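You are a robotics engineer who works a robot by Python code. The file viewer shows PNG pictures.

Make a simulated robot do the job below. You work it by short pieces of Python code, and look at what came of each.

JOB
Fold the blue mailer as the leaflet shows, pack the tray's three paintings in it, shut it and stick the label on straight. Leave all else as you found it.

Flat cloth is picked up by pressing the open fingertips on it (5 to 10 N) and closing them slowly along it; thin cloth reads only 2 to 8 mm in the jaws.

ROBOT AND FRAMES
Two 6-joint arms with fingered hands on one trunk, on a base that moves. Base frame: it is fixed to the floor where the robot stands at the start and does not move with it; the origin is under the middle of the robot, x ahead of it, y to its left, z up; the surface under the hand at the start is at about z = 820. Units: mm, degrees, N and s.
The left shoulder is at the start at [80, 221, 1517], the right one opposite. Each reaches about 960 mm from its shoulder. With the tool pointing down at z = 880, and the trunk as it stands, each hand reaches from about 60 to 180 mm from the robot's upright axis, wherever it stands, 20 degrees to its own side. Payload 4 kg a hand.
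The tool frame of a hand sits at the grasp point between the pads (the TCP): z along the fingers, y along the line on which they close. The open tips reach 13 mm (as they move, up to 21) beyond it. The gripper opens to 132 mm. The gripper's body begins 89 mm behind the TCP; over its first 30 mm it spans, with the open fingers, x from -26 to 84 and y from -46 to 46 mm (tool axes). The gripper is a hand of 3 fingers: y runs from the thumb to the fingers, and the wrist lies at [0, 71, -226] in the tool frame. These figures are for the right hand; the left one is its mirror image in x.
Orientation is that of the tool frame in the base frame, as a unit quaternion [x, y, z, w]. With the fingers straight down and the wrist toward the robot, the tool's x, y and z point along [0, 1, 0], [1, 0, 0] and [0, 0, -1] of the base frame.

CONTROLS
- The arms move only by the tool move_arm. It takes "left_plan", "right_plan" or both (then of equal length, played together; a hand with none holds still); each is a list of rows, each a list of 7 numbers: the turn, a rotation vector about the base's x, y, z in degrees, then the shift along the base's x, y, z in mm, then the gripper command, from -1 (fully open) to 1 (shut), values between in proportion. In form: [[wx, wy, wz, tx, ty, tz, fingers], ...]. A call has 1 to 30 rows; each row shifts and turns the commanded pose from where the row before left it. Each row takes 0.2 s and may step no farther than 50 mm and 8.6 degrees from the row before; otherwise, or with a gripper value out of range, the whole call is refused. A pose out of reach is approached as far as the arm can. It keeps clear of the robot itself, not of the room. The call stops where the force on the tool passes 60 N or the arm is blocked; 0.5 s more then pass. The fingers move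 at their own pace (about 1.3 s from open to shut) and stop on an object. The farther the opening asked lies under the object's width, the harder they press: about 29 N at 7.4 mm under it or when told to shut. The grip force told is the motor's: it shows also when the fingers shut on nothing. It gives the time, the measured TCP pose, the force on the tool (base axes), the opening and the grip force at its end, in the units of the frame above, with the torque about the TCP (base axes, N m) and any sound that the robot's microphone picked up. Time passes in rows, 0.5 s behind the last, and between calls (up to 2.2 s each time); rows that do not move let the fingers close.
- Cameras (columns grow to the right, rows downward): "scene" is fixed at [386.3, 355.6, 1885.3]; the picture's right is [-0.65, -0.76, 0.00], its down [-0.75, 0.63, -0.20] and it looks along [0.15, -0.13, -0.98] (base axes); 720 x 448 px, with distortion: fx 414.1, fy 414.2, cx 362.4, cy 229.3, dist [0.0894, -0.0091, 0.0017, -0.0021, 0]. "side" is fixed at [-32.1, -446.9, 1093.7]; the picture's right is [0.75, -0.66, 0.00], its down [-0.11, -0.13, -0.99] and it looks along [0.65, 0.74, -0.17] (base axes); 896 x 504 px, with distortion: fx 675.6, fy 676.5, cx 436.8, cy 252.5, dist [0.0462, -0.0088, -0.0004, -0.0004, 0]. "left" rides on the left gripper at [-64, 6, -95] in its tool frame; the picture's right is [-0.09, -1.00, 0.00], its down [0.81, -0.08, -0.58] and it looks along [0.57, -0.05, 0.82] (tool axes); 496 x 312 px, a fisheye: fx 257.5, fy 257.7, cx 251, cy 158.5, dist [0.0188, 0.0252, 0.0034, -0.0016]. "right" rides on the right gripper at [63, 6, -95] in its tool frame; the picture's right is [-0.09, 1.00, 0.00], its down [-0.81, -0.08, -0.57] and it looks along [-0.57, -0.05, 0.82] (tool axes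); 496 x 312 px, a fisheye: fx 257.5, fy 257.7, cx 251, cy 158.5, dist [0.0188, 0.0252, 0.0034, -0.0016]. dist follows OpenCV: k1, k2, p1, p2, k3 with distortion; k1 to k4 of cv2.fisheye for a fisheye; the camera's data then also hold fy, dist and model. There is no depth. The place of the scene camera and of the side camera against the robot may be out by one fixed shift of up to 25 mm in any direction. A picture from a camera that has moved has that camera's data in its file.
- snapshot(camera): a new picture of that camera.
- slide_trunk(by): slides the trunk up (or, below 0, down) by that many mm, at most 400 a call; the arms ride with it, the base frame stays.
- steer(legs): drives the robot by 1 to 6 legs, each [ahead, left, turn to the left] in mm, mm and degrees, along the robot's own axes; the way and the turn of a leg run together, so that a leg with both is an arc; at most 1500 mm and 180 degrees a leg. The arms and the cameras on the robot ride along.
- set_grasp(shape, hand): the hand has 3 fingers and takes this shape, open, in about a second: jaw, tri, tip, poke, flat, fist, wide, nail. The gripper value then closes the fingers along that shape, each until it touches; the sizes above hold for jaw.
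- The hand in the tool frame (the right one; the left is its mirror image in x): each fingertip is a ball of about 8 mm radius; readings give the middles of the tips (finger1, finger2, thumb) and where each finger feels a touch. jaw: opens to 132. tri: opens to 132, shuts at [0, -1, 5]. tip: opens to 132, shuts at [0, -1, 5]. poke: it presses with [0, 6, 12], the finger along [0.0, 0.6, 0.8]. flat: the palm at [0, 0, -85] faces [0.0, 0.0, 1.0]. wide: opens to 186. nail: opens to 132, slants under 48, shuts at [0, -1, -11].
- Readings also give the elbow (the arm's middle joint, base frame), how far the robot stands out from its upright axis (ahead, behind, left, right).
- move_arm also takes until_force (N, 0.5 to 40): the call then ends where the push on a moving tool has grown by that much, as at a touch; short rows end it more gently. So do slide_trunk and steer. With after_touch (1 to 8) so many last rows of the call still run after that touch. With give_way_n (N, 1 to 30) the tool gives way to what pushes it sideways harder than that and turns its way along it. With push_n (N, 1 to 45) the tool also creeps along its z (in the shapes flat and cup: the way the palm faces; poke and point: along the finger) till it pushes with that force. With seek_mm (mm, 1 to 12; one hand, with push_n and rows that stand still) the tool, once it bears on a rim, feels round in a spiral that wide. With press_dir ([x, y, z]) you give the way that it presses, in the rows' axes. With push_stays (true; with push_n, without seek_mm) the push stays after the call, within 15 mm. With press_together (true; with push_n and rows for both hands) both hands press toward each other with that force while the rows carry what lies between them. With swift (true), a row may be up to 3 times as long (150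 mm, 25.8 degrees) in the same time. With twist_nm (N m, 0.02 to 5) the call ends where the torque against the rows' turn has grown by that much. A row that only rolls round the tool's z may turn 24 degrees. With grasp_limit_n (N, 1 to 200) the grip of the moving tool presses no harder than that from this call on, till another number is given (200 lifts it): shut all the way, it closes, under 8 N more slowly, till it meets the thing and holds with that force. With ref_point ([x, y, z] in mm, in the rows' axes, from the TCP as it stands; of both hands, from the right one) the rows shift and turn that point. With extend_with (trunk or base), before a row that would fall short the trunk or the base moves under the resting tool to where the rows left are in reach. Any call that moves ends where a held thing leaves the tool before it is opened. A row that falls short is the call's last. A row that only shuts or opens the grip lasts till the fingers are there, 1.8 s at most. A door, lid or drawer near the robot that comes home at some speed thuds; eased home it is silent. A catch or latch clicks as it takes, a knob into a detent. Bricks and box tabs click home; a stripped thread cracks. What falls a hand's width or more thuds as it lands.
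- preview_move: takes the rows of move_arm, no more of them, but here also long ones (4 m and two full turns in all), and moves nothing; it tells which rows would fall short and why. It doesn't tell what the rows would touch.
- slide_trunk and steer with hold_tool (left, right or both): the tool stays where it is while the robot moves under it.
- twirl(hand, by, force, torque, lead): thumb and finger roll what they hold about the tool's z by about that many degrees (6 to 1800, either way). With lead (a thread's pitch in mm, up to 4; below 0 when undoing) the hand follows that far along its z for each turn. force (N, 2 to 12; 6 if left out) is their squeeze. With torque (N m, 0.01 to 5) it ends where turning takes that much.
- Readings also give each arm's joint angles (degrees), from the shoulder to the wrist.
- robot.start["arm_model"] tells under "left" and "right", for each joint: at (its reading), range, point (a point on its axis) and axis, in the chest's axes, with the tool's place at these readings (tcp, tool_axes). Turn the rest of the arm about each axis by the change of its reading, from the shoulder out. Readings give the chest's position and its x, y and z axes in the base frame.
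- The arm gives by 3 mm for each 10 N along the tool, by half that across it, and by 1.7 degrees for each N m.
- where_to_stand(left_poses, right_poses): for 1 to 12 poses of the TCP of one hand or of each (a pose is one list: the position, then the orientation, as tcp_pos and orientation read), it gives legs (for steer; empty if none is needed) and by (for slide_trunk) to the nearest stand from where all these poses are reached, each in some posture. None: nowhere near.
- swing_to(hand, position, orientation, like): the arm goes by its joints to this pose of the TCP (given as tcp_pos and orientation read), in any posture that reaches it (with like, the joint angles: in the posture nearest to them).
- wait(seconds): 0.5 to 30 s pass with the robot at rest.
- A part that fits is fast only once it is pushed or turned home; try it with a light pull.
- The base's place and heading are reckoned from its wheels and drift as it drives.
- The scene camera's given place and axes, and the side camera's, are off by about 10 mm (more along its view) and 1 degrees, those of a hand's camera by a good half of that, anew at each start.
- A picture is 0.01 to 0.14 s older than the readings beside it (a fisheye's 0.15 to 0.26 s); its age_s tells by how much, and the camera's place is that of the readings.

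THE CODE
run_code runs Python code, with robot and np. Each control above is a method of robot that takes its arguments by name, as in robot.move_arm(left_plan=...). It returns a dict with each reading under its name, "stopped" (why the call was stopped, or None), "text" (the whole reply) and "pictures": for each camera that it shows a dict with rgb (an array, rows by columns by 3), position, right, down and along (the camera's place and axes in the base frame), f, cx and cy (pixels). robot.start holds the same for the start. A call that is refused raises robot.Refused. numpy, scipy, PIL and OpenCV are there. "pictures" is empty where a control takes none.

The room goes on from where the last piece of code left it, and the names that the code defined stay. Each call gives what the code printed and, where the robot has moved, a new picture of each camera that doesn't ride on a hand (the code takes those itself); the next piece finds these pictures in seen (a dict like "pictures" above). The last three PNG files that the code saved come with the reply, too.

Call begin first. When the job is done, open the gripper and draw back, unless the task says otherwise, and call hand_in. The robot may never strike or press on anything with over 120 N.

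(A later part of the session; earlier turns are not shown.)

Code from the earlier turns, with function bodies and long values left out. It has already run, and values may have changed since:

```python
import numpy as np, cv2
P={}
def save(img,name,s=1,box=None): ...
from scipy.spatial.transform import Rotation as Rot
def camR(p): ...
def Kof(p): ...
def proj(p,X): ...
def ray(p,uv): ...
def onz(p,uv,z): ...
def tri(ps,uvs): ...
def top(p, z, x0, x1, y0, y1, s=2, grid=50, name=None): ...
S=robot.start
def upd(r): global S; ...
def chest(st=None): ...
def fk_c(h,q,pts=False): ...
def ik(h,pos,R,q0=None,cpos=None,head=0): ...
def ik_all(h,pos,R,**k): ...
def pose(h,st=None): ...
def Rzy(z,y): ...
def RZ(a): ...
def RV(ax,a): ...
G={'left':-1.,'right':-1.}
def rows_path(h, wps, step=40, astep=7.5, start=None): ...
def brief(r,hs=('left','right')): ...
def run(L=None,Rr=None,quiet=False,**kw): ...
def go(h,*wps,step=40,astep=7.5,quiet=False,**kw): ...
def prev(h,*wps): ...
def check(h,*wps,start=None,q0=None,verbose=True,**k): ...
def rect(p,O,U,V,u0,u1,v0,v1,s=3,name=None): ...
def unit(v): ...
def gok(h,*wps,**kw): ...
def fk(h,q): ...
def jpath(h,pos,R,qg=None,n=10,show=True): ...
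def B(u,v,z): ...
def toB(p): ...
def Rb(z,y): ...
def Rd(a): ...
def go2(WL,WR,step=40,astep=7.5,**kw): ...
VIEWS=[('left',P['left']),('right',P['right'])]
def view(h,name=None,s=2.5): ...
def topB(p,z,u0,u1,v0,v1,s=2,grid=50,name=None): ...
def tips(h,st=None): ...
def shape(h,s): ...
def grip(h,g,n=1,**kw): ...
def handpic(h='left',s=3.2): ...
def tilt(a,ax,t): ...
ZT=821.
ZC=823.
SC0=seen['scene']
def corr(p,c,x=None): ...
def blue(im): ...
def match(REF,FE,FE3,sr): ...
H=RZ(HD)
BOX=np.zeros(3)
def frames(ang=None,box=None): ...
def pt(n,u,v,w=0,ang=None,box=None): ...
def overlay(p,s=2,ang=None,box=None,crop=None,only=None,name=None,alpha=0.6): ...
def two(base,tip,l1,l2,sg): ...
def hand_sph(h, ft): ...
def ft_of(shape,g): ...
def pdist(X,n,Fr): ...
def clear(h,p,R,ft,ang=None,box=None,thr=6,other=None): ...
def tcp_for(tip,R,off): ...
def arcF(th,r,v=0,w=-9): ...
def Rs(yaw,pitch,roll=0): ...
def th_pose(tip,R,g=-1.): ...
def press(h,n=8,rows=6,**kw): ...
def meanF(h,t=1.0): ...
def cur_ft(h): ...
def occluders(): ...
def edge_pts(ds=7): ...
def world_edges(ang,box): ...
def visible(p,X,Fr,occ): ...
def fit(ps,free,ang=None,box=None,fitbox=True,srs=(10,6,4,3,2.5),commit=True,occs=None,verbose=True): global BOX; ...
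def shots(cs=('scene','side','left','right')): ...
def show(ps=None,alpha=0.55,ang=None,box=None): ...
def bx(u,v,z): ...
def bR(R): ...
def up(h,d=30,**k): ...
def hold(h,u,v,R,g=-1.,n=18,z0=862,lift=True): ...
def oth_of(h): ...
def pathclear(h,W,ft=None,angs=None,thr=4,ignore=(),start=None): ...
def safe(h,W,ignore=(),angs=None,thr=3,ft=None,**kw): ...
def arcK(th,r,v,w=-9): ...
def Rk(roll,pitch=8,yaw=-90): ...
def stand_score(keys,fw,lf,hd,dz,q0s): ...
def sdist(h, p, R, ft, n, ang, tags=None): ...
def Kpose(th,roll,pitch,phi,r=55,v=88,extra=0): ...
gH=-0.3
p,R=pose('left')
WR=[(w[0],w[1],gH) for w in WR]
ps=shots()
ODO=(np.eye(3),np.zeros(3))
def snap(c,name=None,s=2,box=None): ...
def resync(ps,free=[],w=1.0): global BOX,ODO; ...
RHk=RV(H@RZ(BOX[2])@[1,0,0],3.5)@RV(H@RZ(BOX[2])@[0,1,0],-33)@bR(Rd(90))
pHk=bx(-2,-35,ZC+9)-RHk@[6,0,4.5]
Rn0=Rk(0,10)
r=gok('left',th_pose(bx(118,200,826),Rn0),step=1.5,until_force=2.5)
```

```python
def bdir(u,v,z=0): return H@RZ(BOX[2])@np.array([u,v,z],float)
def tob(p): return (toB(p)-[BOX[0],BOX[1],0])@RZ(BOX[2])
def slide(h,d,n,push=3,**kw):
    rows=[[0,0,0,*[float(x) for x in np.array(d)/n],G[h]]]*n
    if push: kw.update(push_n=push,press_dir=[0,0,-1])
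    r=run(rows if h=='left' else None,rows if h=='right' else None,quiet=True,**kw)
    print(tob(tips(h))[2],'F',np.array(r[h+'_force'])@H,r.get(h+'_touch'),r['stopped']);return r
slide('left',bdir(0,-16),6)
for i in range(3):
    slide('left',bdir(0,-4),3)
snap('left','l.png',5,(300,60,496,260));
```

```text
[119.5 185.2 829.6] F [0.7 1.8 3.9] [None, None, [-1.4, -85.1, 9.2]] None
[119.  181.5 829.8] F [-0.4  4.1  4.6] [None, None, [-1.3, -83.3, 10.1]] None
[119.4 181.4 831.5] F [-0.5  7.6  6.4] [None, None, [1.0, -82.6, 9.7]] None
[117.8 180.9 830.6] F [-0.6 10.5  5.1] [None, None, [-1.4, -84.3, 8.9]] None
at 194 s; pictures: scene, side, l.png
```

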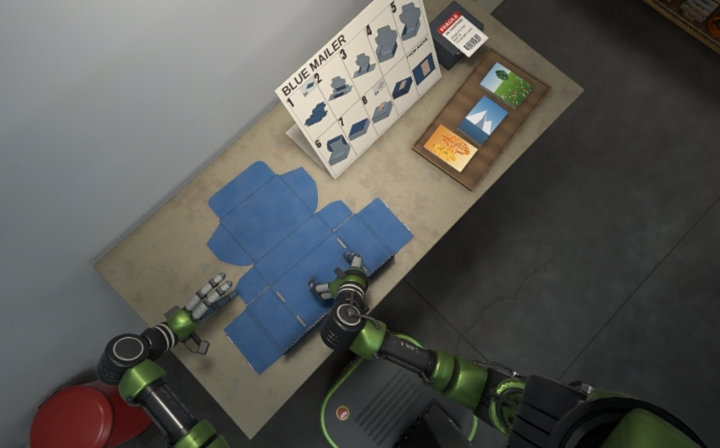

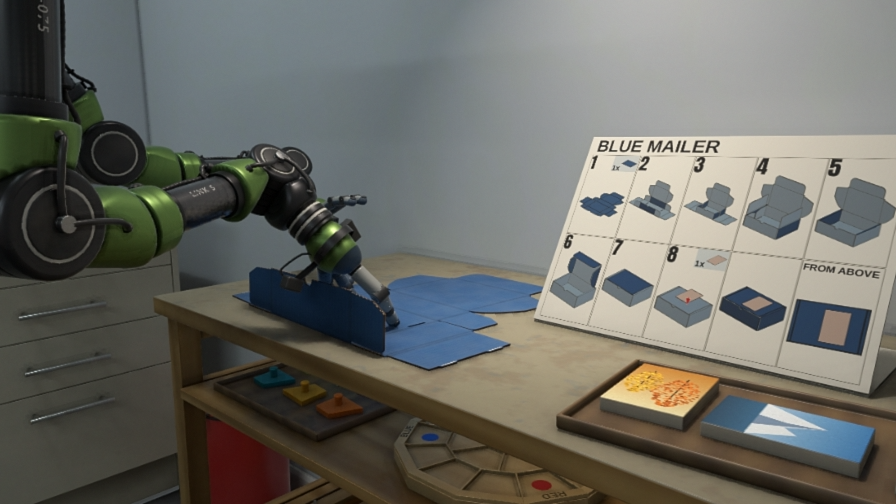

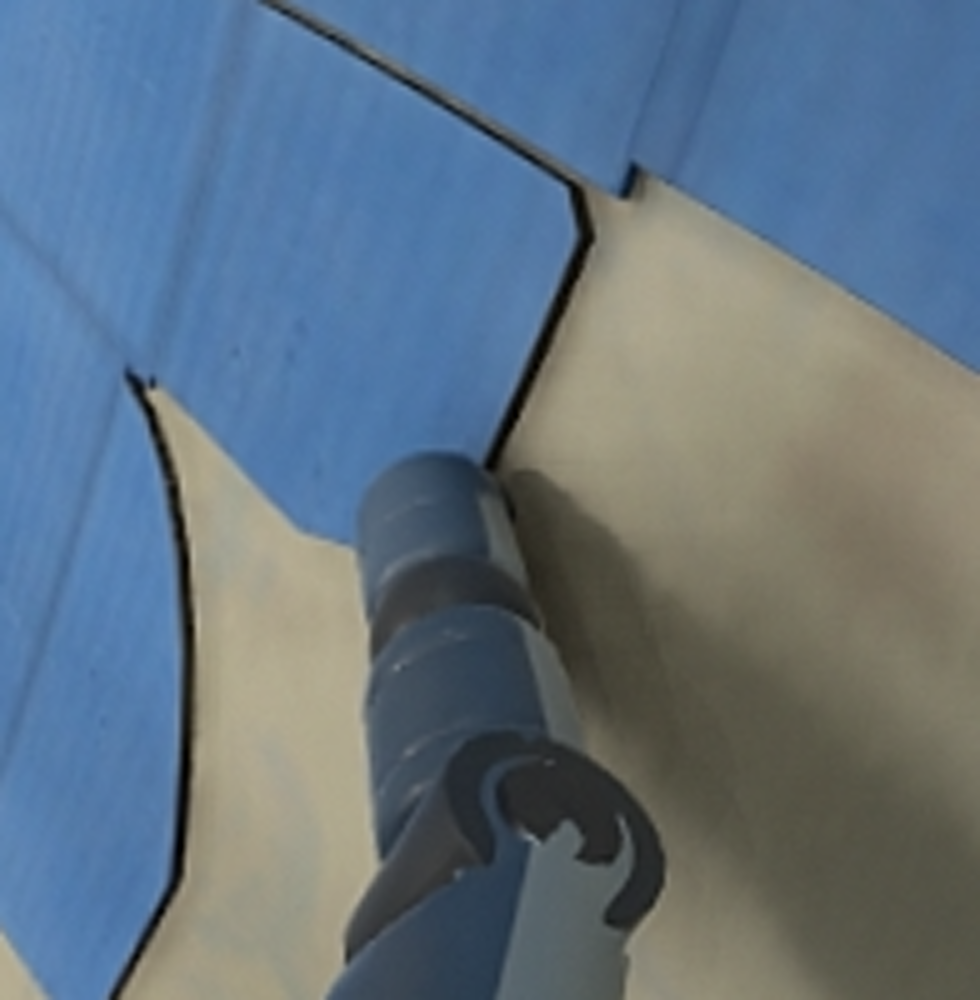

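```python
slide('left',bdir(0,1,5),4,push=0)
a=snap('left')['rgb'][60:260,300:496]
slide('left',bdir(0,0,6),4,push=0)
b=snap('left')['rgb'][60:260,300:496]
save(np.hstack([a,b]),'l.png',4)
```

```text
[120.1 180.2 833.7] F [1.5 9.2 0.2] [None, None, [-2.4, -85.2, 9.2]] None
[119.8 181.3 841.9] F [2.4 9.5 0.3] [None, None, [-2.2, -82.1, 10.5]] None
at 197 s; pictures: scene, side, l.png
```

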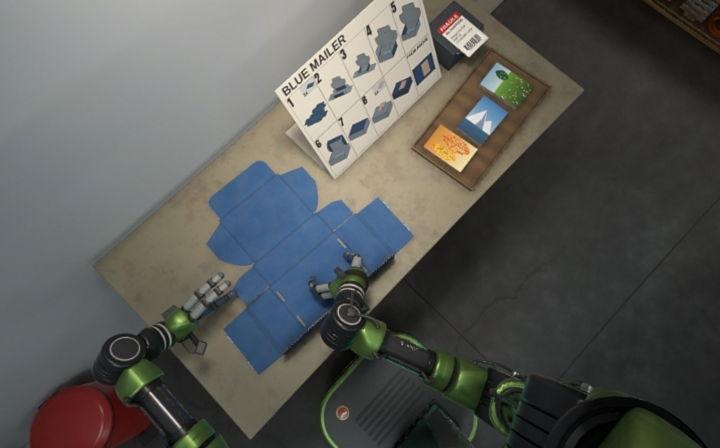

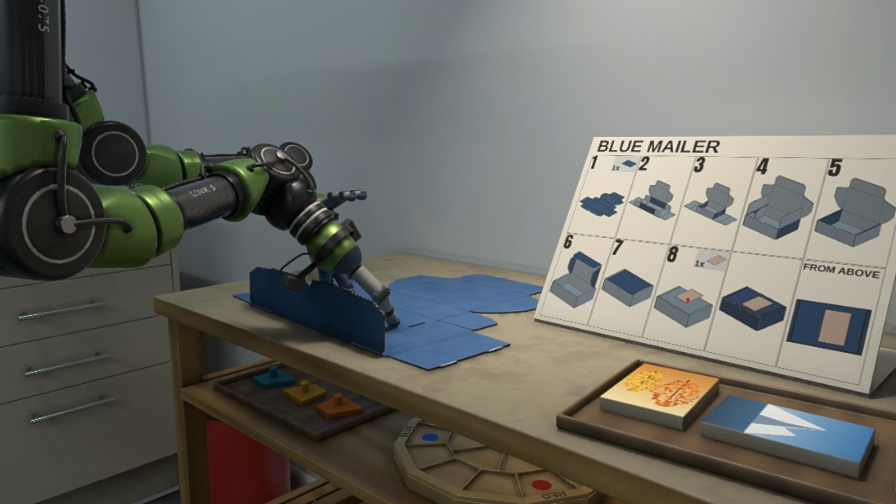

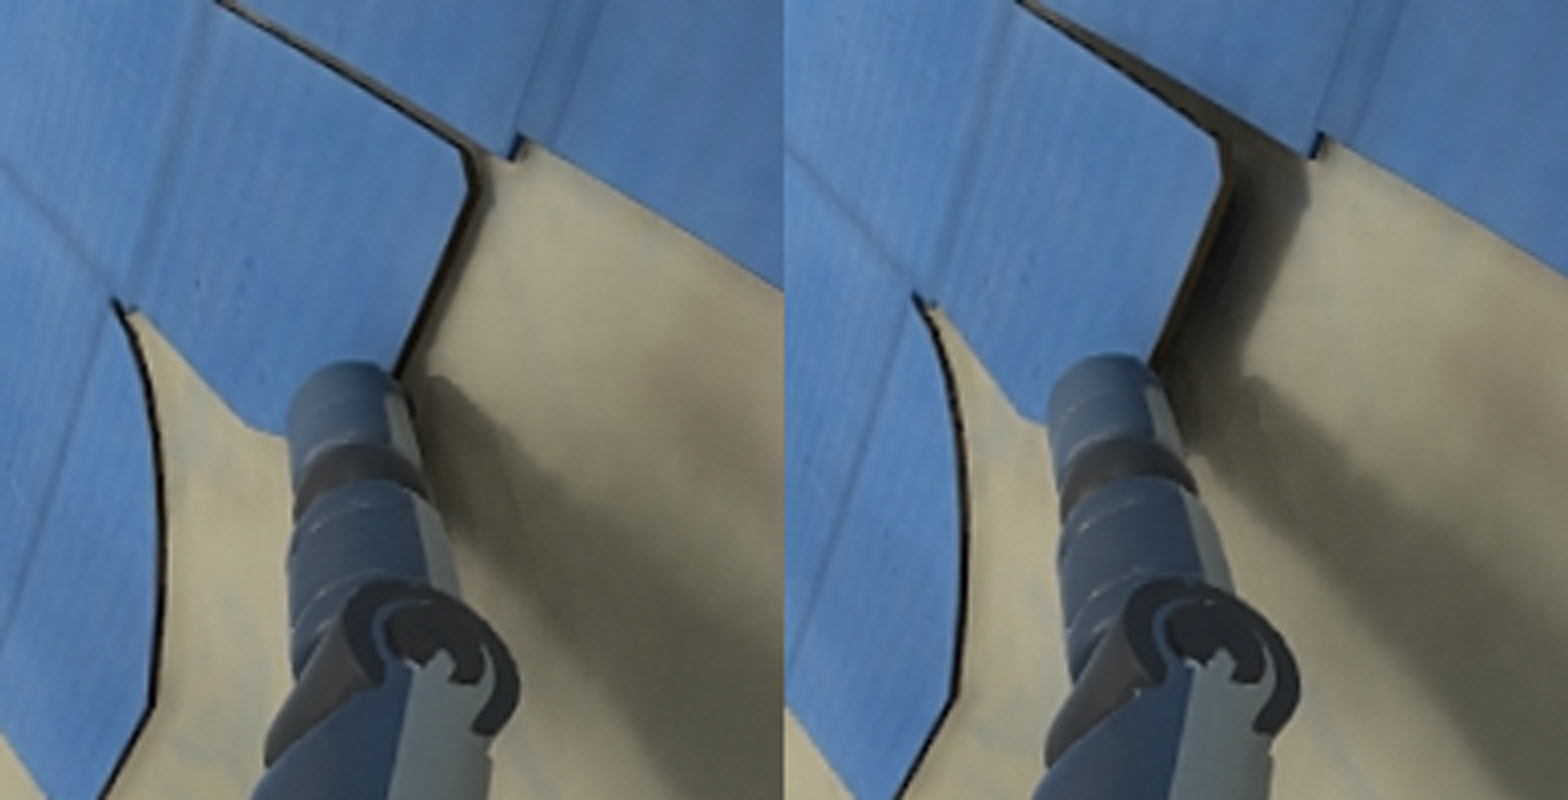

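```python
W=[]
for a in (16,24,32,40,47,54):
    rr=69-(a-16)*0.08
    W.append(th_pose(bx(119,105.8+rr*np.cos(np.radians(a))+3.5,822+rr*np.sin(np.radians(a))+7.5),Rn0))
for w in W:
    gok('left',w,step=4,quiet=True);print(tob(tips('left'))[2],np.array(S['left_force'])@H,S.get('left_touch'))
a=snap('left')['rgb'][20:260,260:496]
gok('left',th_pose(bx(119,170,868),Rn0),th_pose(bx(119,205,850),Rn0),step=8,quiet=True)
b=snap('left')['rgb'][20:260,260:496]
fit(shots(),['eKL','K'],{'eKL':25})
save(np.hstack([a,b]),'b.png',3.2);overlay(P['left'],2.2,name='l.png');
```

```text
[119.4 177.6 848.3] [ 3.5 14.3  2.7] [None, None, [-5.2, -85.2, 8.6]]
[119.8 173.9 859.9] [ 5.3 16.1  6.3] [None, None, [-5.0, -82.7, 10.4]]
[121.6 165.6 871.7] [ 6.5 18.5 11.7] [None, None, [-4.9, -80.9, 10.7]]
[114.9 148.  868.9] [0.  0.1 0.3] None
[121.  152.9 877.6] [ 0.4 -0.   0.3] None
[120.5 148.  883.4] [-0.2  0.2  0.2] None
fit box [10.9 -3.7 -4.9] {'eKL': 23.2, 'K': 0.2} med 0.19 n 1264
at 208 s; pictures: scene, side, b.png, l.png
```

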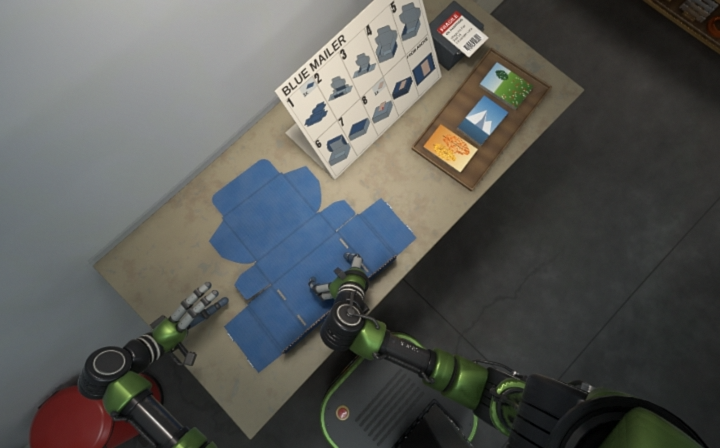

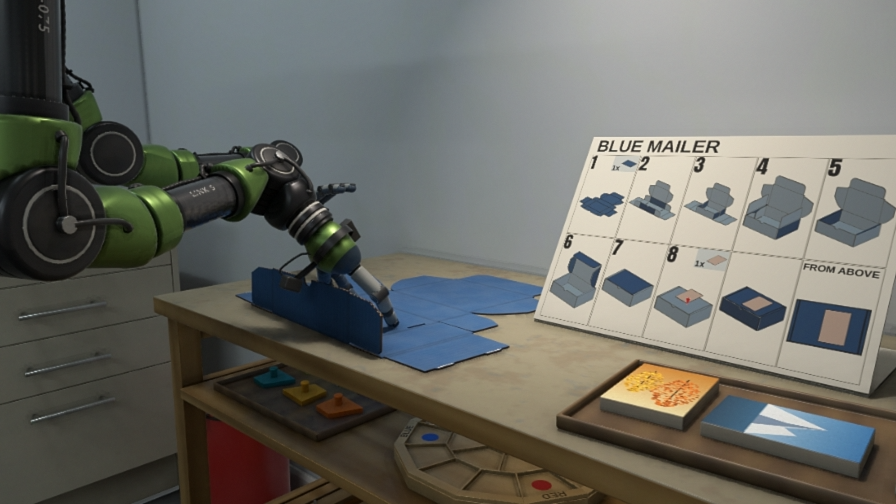

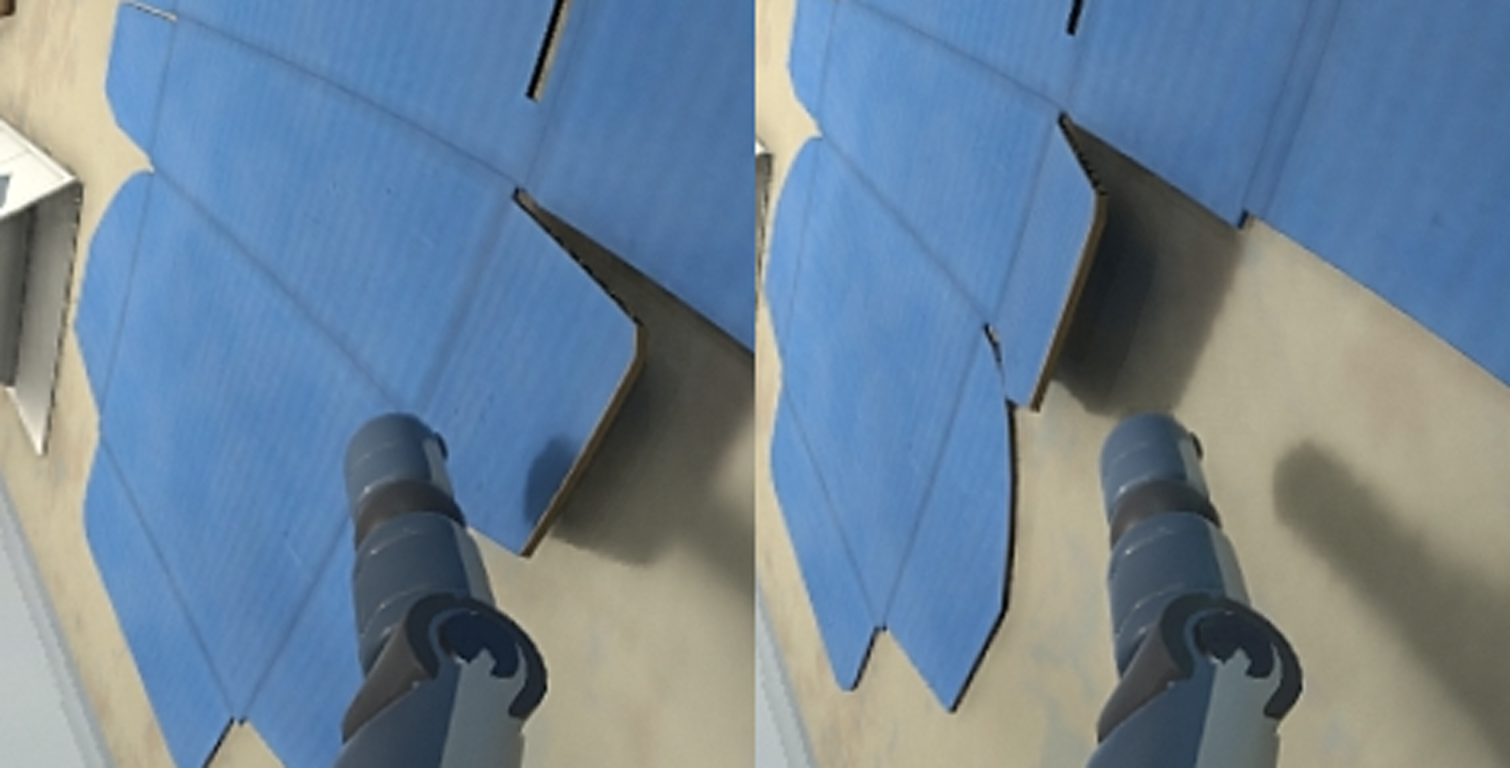

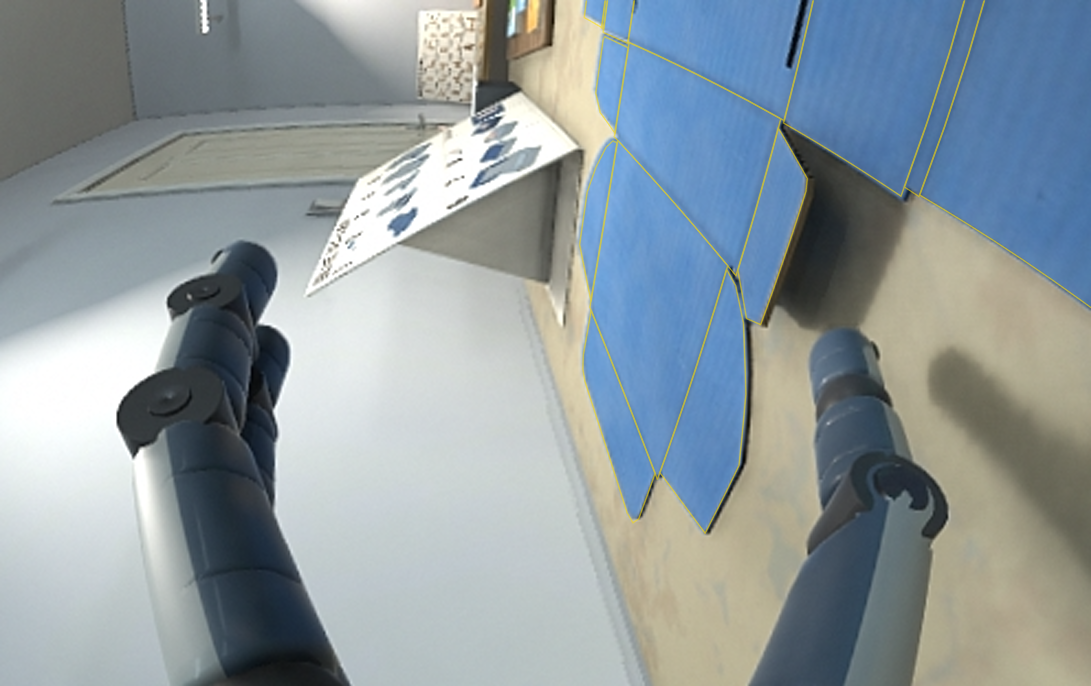

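```python
CMD={h:pose(h) for h in ('left','right')}
_rows_path=rows_path
def rows_path(h,wps,step=40,astep=7.5,start=None): return _rows_path(h,wps,step,astep,start or CMD[h])
def upd(r):
    global S
    if 'left_tcp_pos' in r:
        S=r
        for h in ('left','right'):
            p,R=pose(h)
            if (np.linalg.norm(r[h+'_force'])<1.6 and not r.get(h+'_touch')) or np.linalg.norm(p-CMD[h][0])>25: CMD[h]=(p,R)
        for k in r:
            if 'sound' in k or 'heard' in k or 'microphone' in k: print('SOUND',k,r[k])
    return r
def run(L=None,Rr=None,quiet=False,**kw):
    hs=[h for h,x in (('left',L),('right',Rr)) if x]
    n=max(len(L or []),len(Rr or []))
    if L: L=L+[[0]*6+[L[-1][6]]]*(n-len(L))
    if Rr: Rr=Rr+[[0]*6+[Rr[-1][6]]]*(n-len(Rr))
    for i in range(0,n,30):
        a={}
        if L: a['left_plan']=L[i:i+30]
        if Rr: a['right_plan']=Rr[i:i+30]
        r=robot.move_arm(**a,**kw)
        short=any('out of reach' in k for k in r)
        for h in hs:
            G[h]=a[h+'_plan'][-1][6]
            if r['stopped'] or short or 'push_n' in kw: CMD[h]=pose(h,r)
            else:
                p,R=CMD[h]
                for w in a[h+'_plan']: p=p+np.array(w[3:6]);R=Rot.from_rotvec(np.radians(w[:3])).as_matrix()@R
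                CMD[h]=(p,R)
        upd(r)
        if short: print('SHORT',[(k,r[k]) for k in r if 'out of reach' in k])
        if r['stopped'] or short: break
    if not quiet: brief(r,hs)
    return r
def st(h): print(h,tob(tips(h)).round(0).tolist(),'F',np.array(S[h+'_force'])@H,S.get(h+'_touch'))
st('right')
Rn0=Rk(0,3)
safe('left',[th_pose(bx(124,205,832),Rn0),th_pose(bx(124,165,831.5),Rn0)],ignore=('table','eKL'),step=8);st('left')
safe('left',[th_pose(bx(126,125,831.5),Rn0)],ignore=('table','eKL','K'),step=5);st('left')
safe('left',[th_pose(bx(128,86,832),Rn0)],ignore=('table','eKL','K','lid'),step=5);st('left')
fit(shots(),['eKL','K','lid'],{'eKL':25,'K':18,'lid':-8});show()
```

```text
right [[-7.0, 19.0, 832.0], [15.0, 18.0, 845.0], [5.0, -85.0, 834.0]] F [-4.6 -0.  23.4] [[16.6, 53.6, 14.1], None, [4.9, -58.3, 13.1]]
left [[113.0, 155.0, 981.0], [137.0, 155.0, 981.0], [127.0, 165.0, 832.0]] F [-0.3 -0.2  0.2] None
left [[113.0, 117.0, 980.0], [137.0, 118.0, 980.0], [126.0, 129.0, 829.0]] F [-0.2  2.2 -0.9] [None, None, [0.1, -70.4, 9.1]]
left [[118.0, 81.0, 981.0], [142.0, 81.0, 981.0], [132.0, 95.0, 830.0]] F [ 3.  10.7  4.2] [None, None, [-2.8, -82.3, 10.7]]
fit box [ 10.1 -13.1  -8.3] {'eKL': 1.7, 'K': 15.8, 'lid': -15.8} med 0.28 n 940
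at 214 s; pictures: scene, side, a.png, l.png, r.png
```

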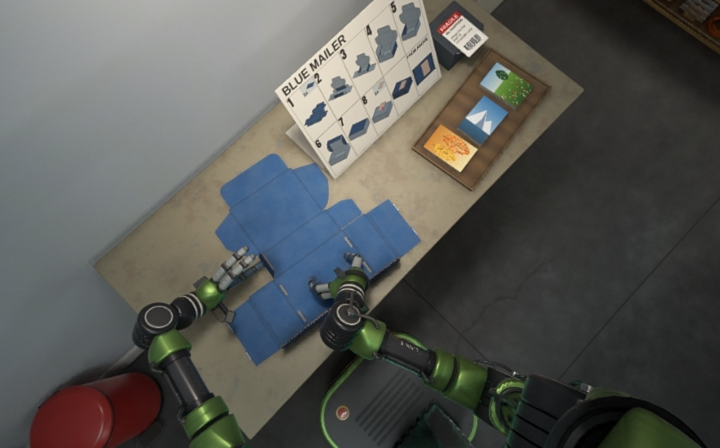

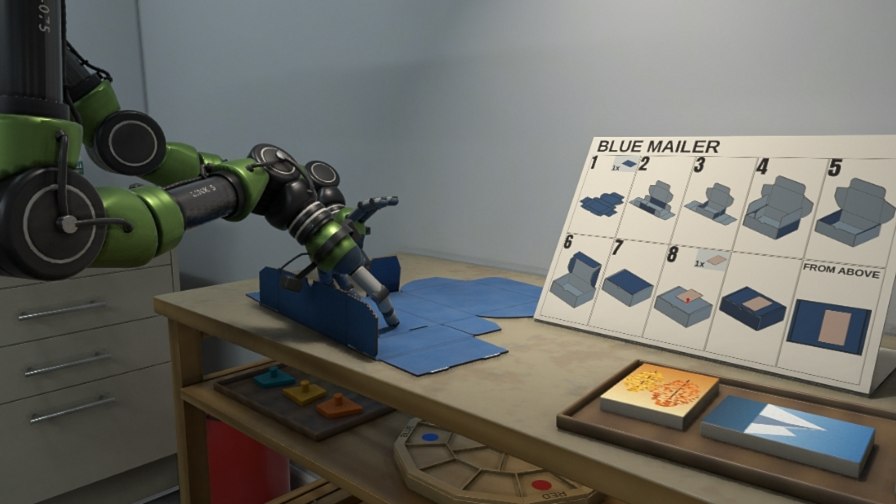

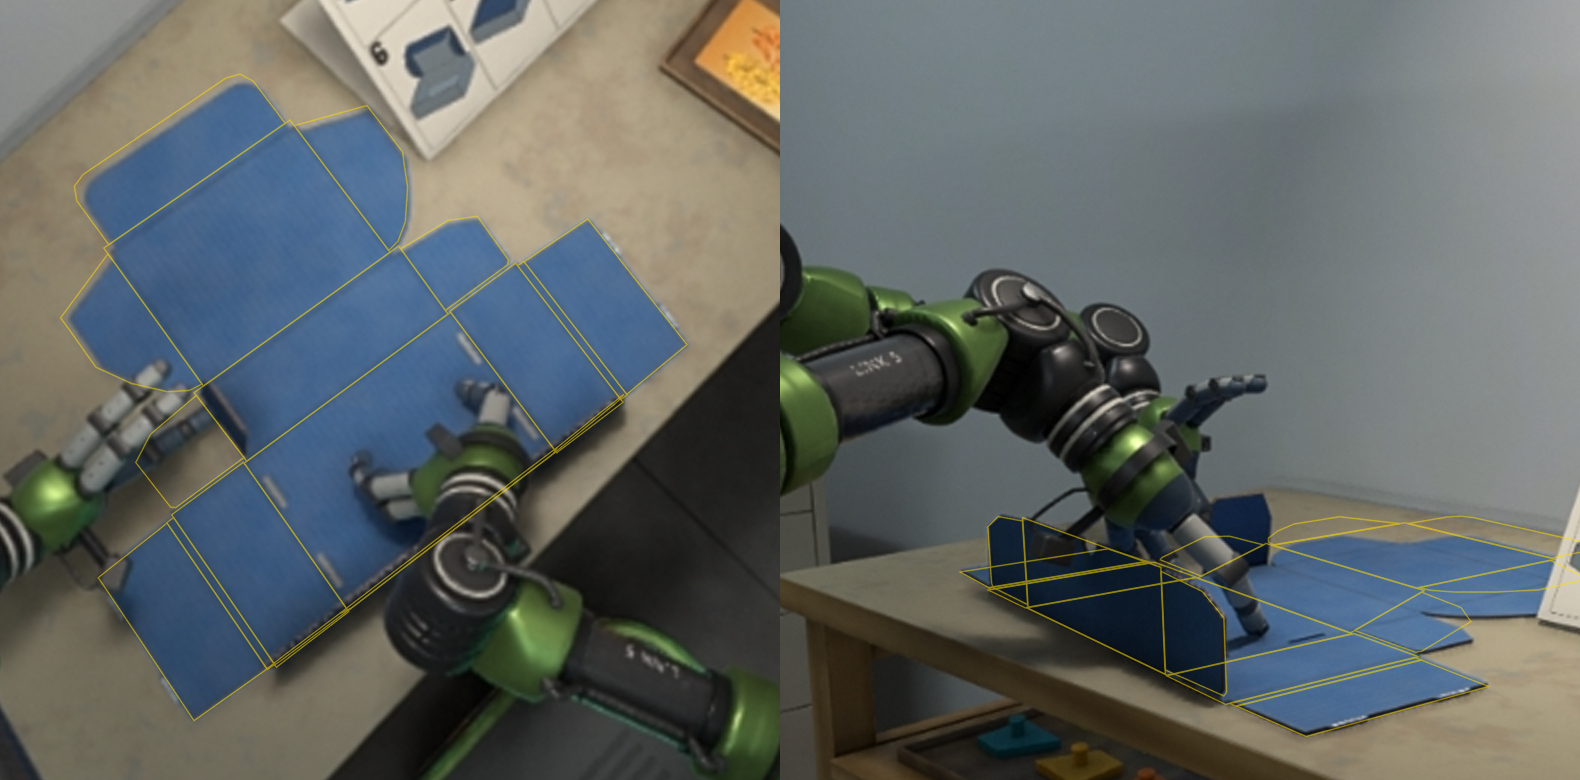

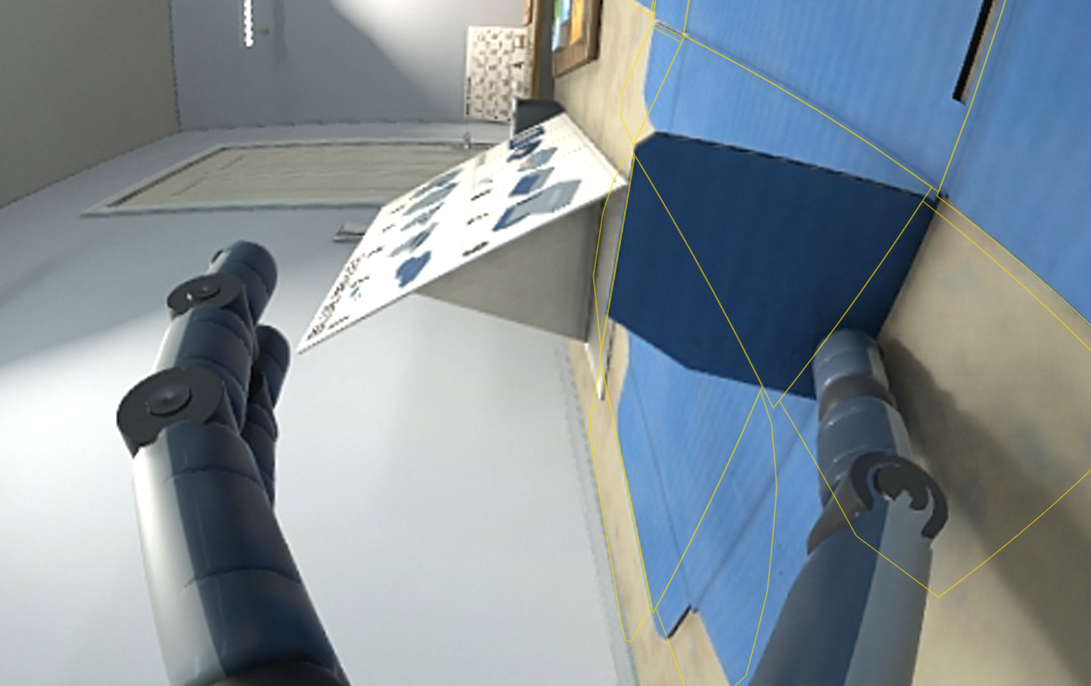

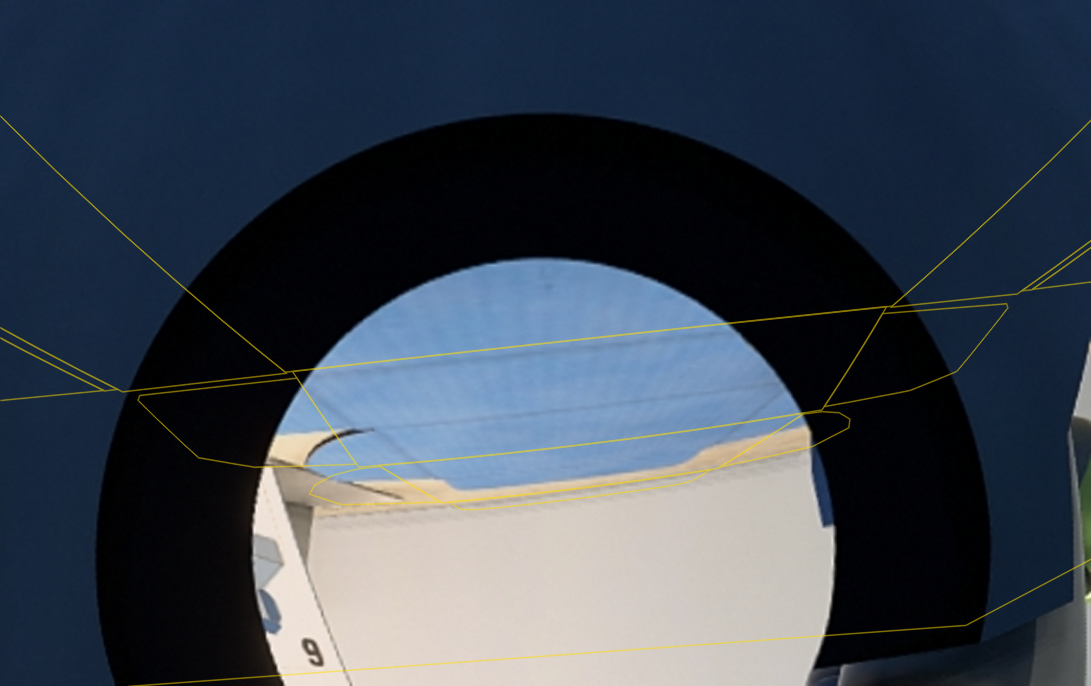

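```python
p,R=CMD['left'];go('left',(p+bdir(0,25,4),R),(p+bdir(0,110,40),R),step=10,quiet=True)
p,R=pose('right');go('right',(p+[0,0,12],R),step=4,quiet=True)
safe('right',[(p+[0,0,60],R),(p+[0,0,130],R)],ignore=('base','table'),step=20,angs=[{'K':0,'lid':0}]*2)
fit(shots(),['eKL','F'],{'eKL':65,'K':0,'lid':0});show()
a=topB(corr(SC0,'scene'),ZT,100,420,-400,-100,2.2,0);b=topB(corr(robot.snapshot(camera='scene')['pictures']['scene'],'scene'),ZT,100,420,-400,-100,2.2,0)
save(np.hstack([a,b]),'r.png')
```

```text
fit box [ 10.7 -13.   -8.4] {'eKL': 69.3, 'F': 90.5} med 0.24 n 1587
at 221 s; pictures: scene, side, a.png, l.png, r.png
```

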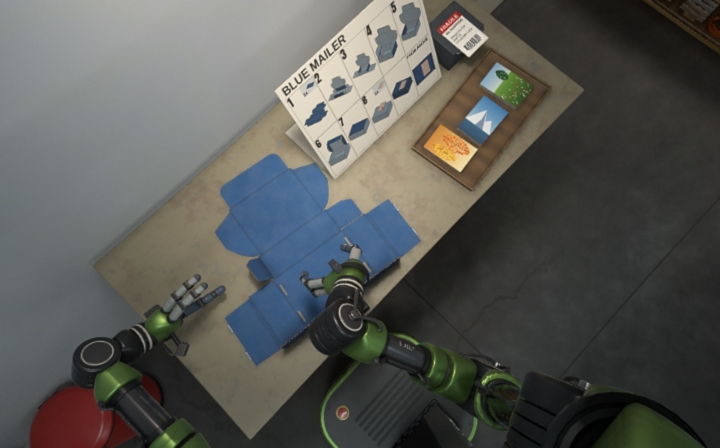

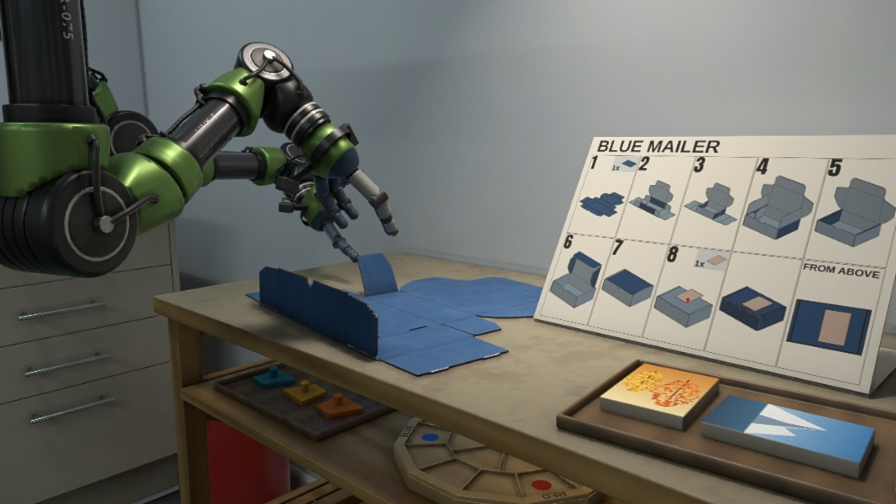

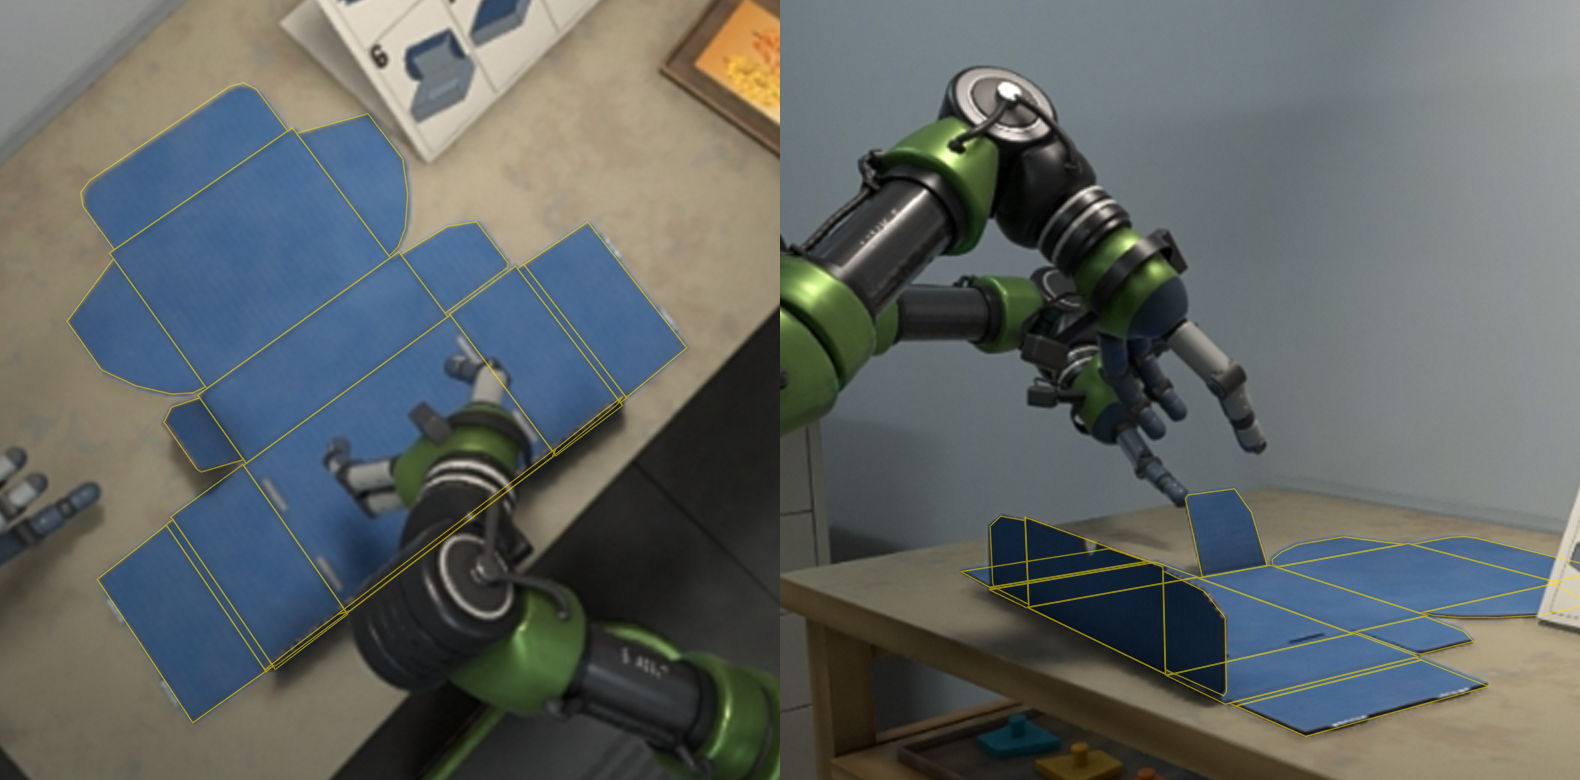

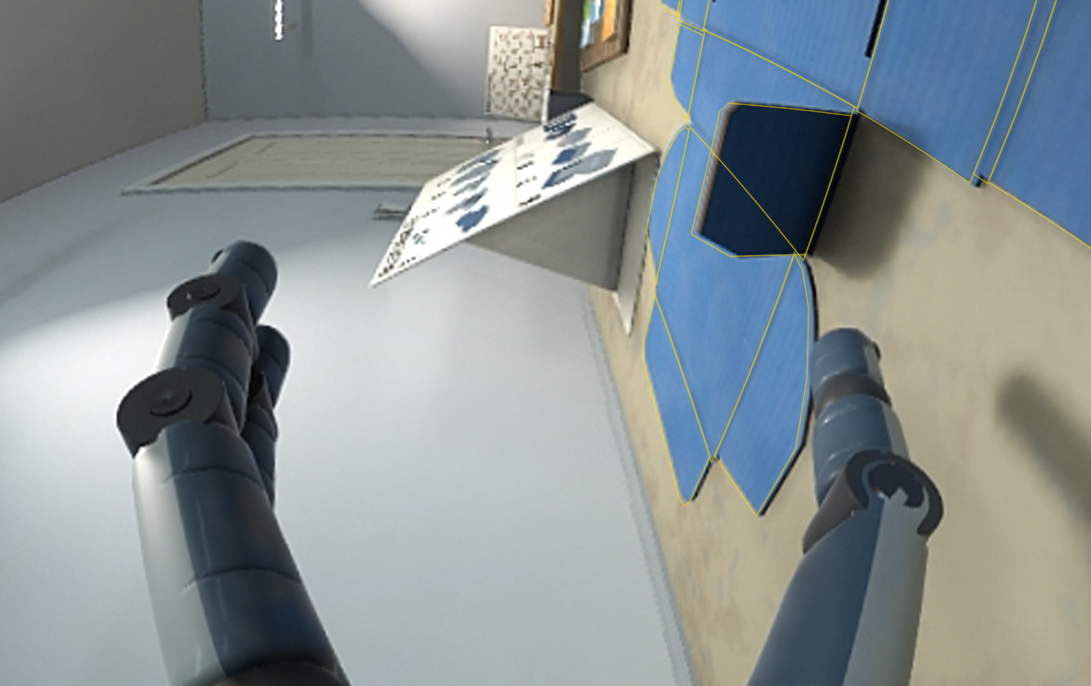

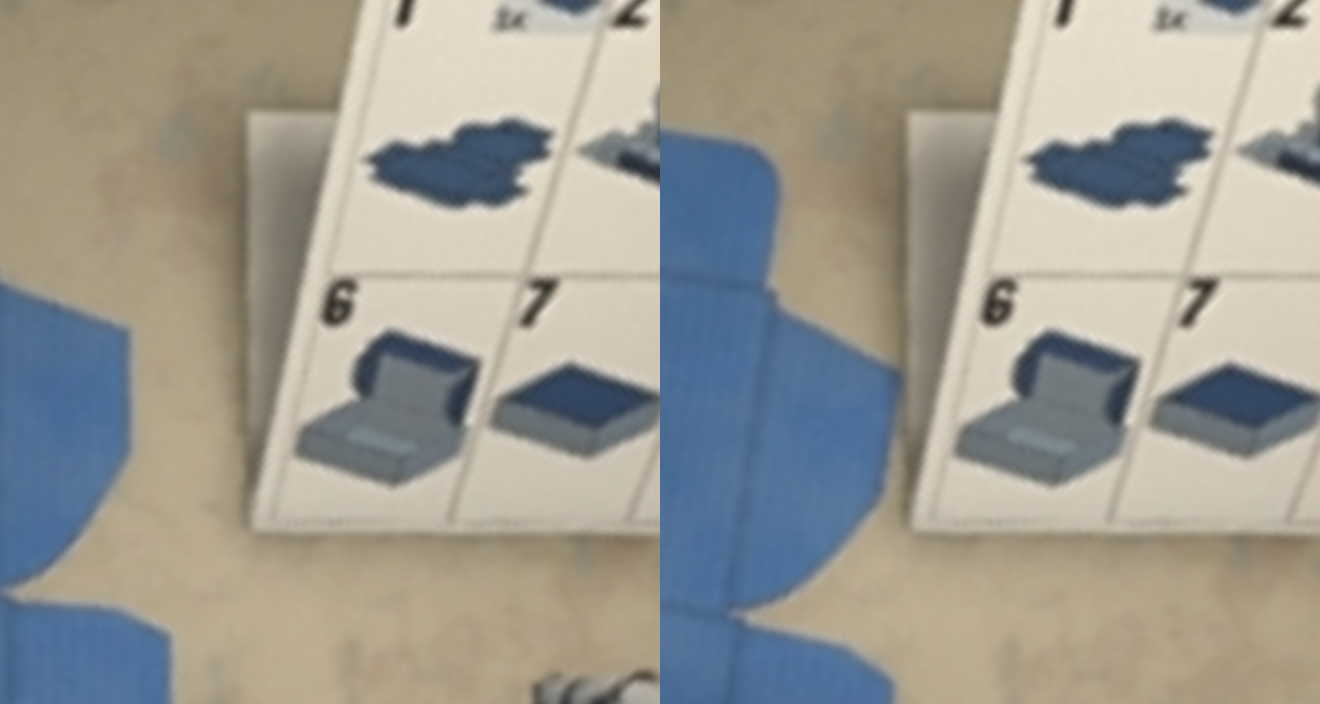

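```python
L0=corr(robot.start['pictures']['left'],'left') if 'left' in robot.start['pictures'] else None
print(L0 is None)
# first left picture was replaced; use geometry of that view
p0=dict(VIEWS[0][1]);p0.update(position=np.array([260.1,677.8,1063.4]),right=np.array([-0.9958,-0.0912,0.0015]),down=np.array([-0.0739,0.8164,0.5727]),along=np.array([-0.0535,0.5703,-0.8197]))
print('cabinet foot',toB(onz(corr(p0,'left'),[[165,177],[300,176],[480,175]],0)))
print('table corners',toB(onz(corr(SC0,'scene'),[[250,438],[93,265],[583,90]],ZT)))
print('bin',toB(onz(corr(SC0,'scene'),[[70,420],[112,415],[30,430]],650)),toB(onz(corr(SC0,'scene'),[[160,395]],0)))
print(toB(S['chest position']),S['stands out'],toB(S['left_elbow']))
```

```text
False
cabinet foot [[  248.6  1189.7     0. ]
 [ -493.5  1178.7     0. ]
 [-1882.6  1205.2     0. ]]
table corners [[-129.8  368.1  821. ]
 [ 445.1  364.5  821. ]
 [-130.5 -868.   821. ]]
bin [[246.2 717.1 650. ]
 [177.4 638.8 650. ]
 [299.8 796.8 650. ]] [[250.5 807.8   0. ]]
[-456.3  150.7 1390.1] [682.0, 290.0, 306.0, 313.0] [-163.   384.9 1081.7]
at 221 s; pictures: none, as the robot has not moved
```

```python
def pinch_pose(n,u,v,zdir,ysign=1,ang=None,inpl=0):
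    Rn,t=frames(ang)[n];z=Rn@np.array([*zdir,0.]);y=Rn[:,2]*ysign
    R=RV(Rn[:,2],inpl)@Rzy(z,y)
    return pt(n,u,v,0,ang)-R@[0,-0.5,4.5],R
for inpl in (0,20,35):
    p,R=pinch_pose('eKL',108,152,(0,-1),1,inpl=inpl)
    print(inpl,(R[:,2]@H).round(2).tolist(),clear('left',p,R,ft_of('jaw',0.5),thr=10,other=oth_of('left')),[np.round(q) for q in ik_all('left',p,R)])
p,R=pinch_pose('eKL',108,152,(0,-1),1,inpl=20)
Wp=[(p-R[:,2]*60+bdir(0,60,0),R,0.4),(p-R[:,2]*50,R,0.4),(p,R,0.4)]
print(pathclear('left',Wp));check('left',*Wp);
```

```text
0 [-0.05, -0.35, -0.94] {} [array([ -27.,   32.,    0.,   66.,  -19., -104.,  -75.]), array([-27.,  32.,   0.,  66., 161., 104., 105.])]
20 [0.29, -0.38, -0.88] {} [array([-30.,  20.,   0.,  84., -25., -96., -62.]), array([-30.,  20.,   0.,  84., 155.,  96., 118.])]
35 [0.53, -0.37, -0.77] {} [array([-34.,  12.,   0.,  90., -32., -87., -49.]), array([-34.,  12.,   0.,  90., 148.,  87., 131.])]
{}
left maxerr 0.0 at 10/11 min [ -30.   15.   70.  -25. -103.  -92.] max [  2.  25. 100.  38. -96. -62.] end [-30.  20.  84. -25. -96. -62.] jump 11.0
at 221 s; pictures: none, as the robot has not moved
```

```python
safe('left',Wp,step=20)
grip('left',1.,1,grasp_limit_n=15);upd(robot.wait(seconds=.5));st('left');print(S['left_grip_width'],S['left_grasp_force'])
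def carry(h,newbox,step=10,astep=2,dz=0):
    global BOX
    p,R=CMD[h];Rr=RZ(newbox[2]-BOX[2]);p2=B(newbox[0],newbox[1],0)+Rr@(p-B(BOX[0],BOX[1],0))+[0,0,dz]
    r=gok(h,(p2,Rr@R),step=step,astep=astep,quiet=True);BOX=np.array(newbox,float);st(h);return r
carry('left',[5,30,0])
fit(shots(),['eKL']);show()
```

```text
left [[96.0, 114.0, 867.0], [118.0, 117.0, 874.0], [107.0, 131.0, 868.0]] F [ 1.2 -0.4  0.5] [[-11.2, 1.1, 5.0], [11.2, 1.0, 4.8], [0.4, -1.9, 3.1]]
0.7 15.2
left [[95.0, 112.0, 867.0], [117.0, 115.0, 874.0], [106.0, 128.0, 868.0]] F [-0.6  0.3 -0.5] [[-11.4, 1.3, 4.1], [12.0, 0.9, 5.4], [-0.2, -0.9, 2.5]]
fit box [ 5.4 28.4  0.4] {'eKL': 68.5} med 0.26 n 1344
at 230 s; pictures: scene, side, a.png, l.png, r.png
```

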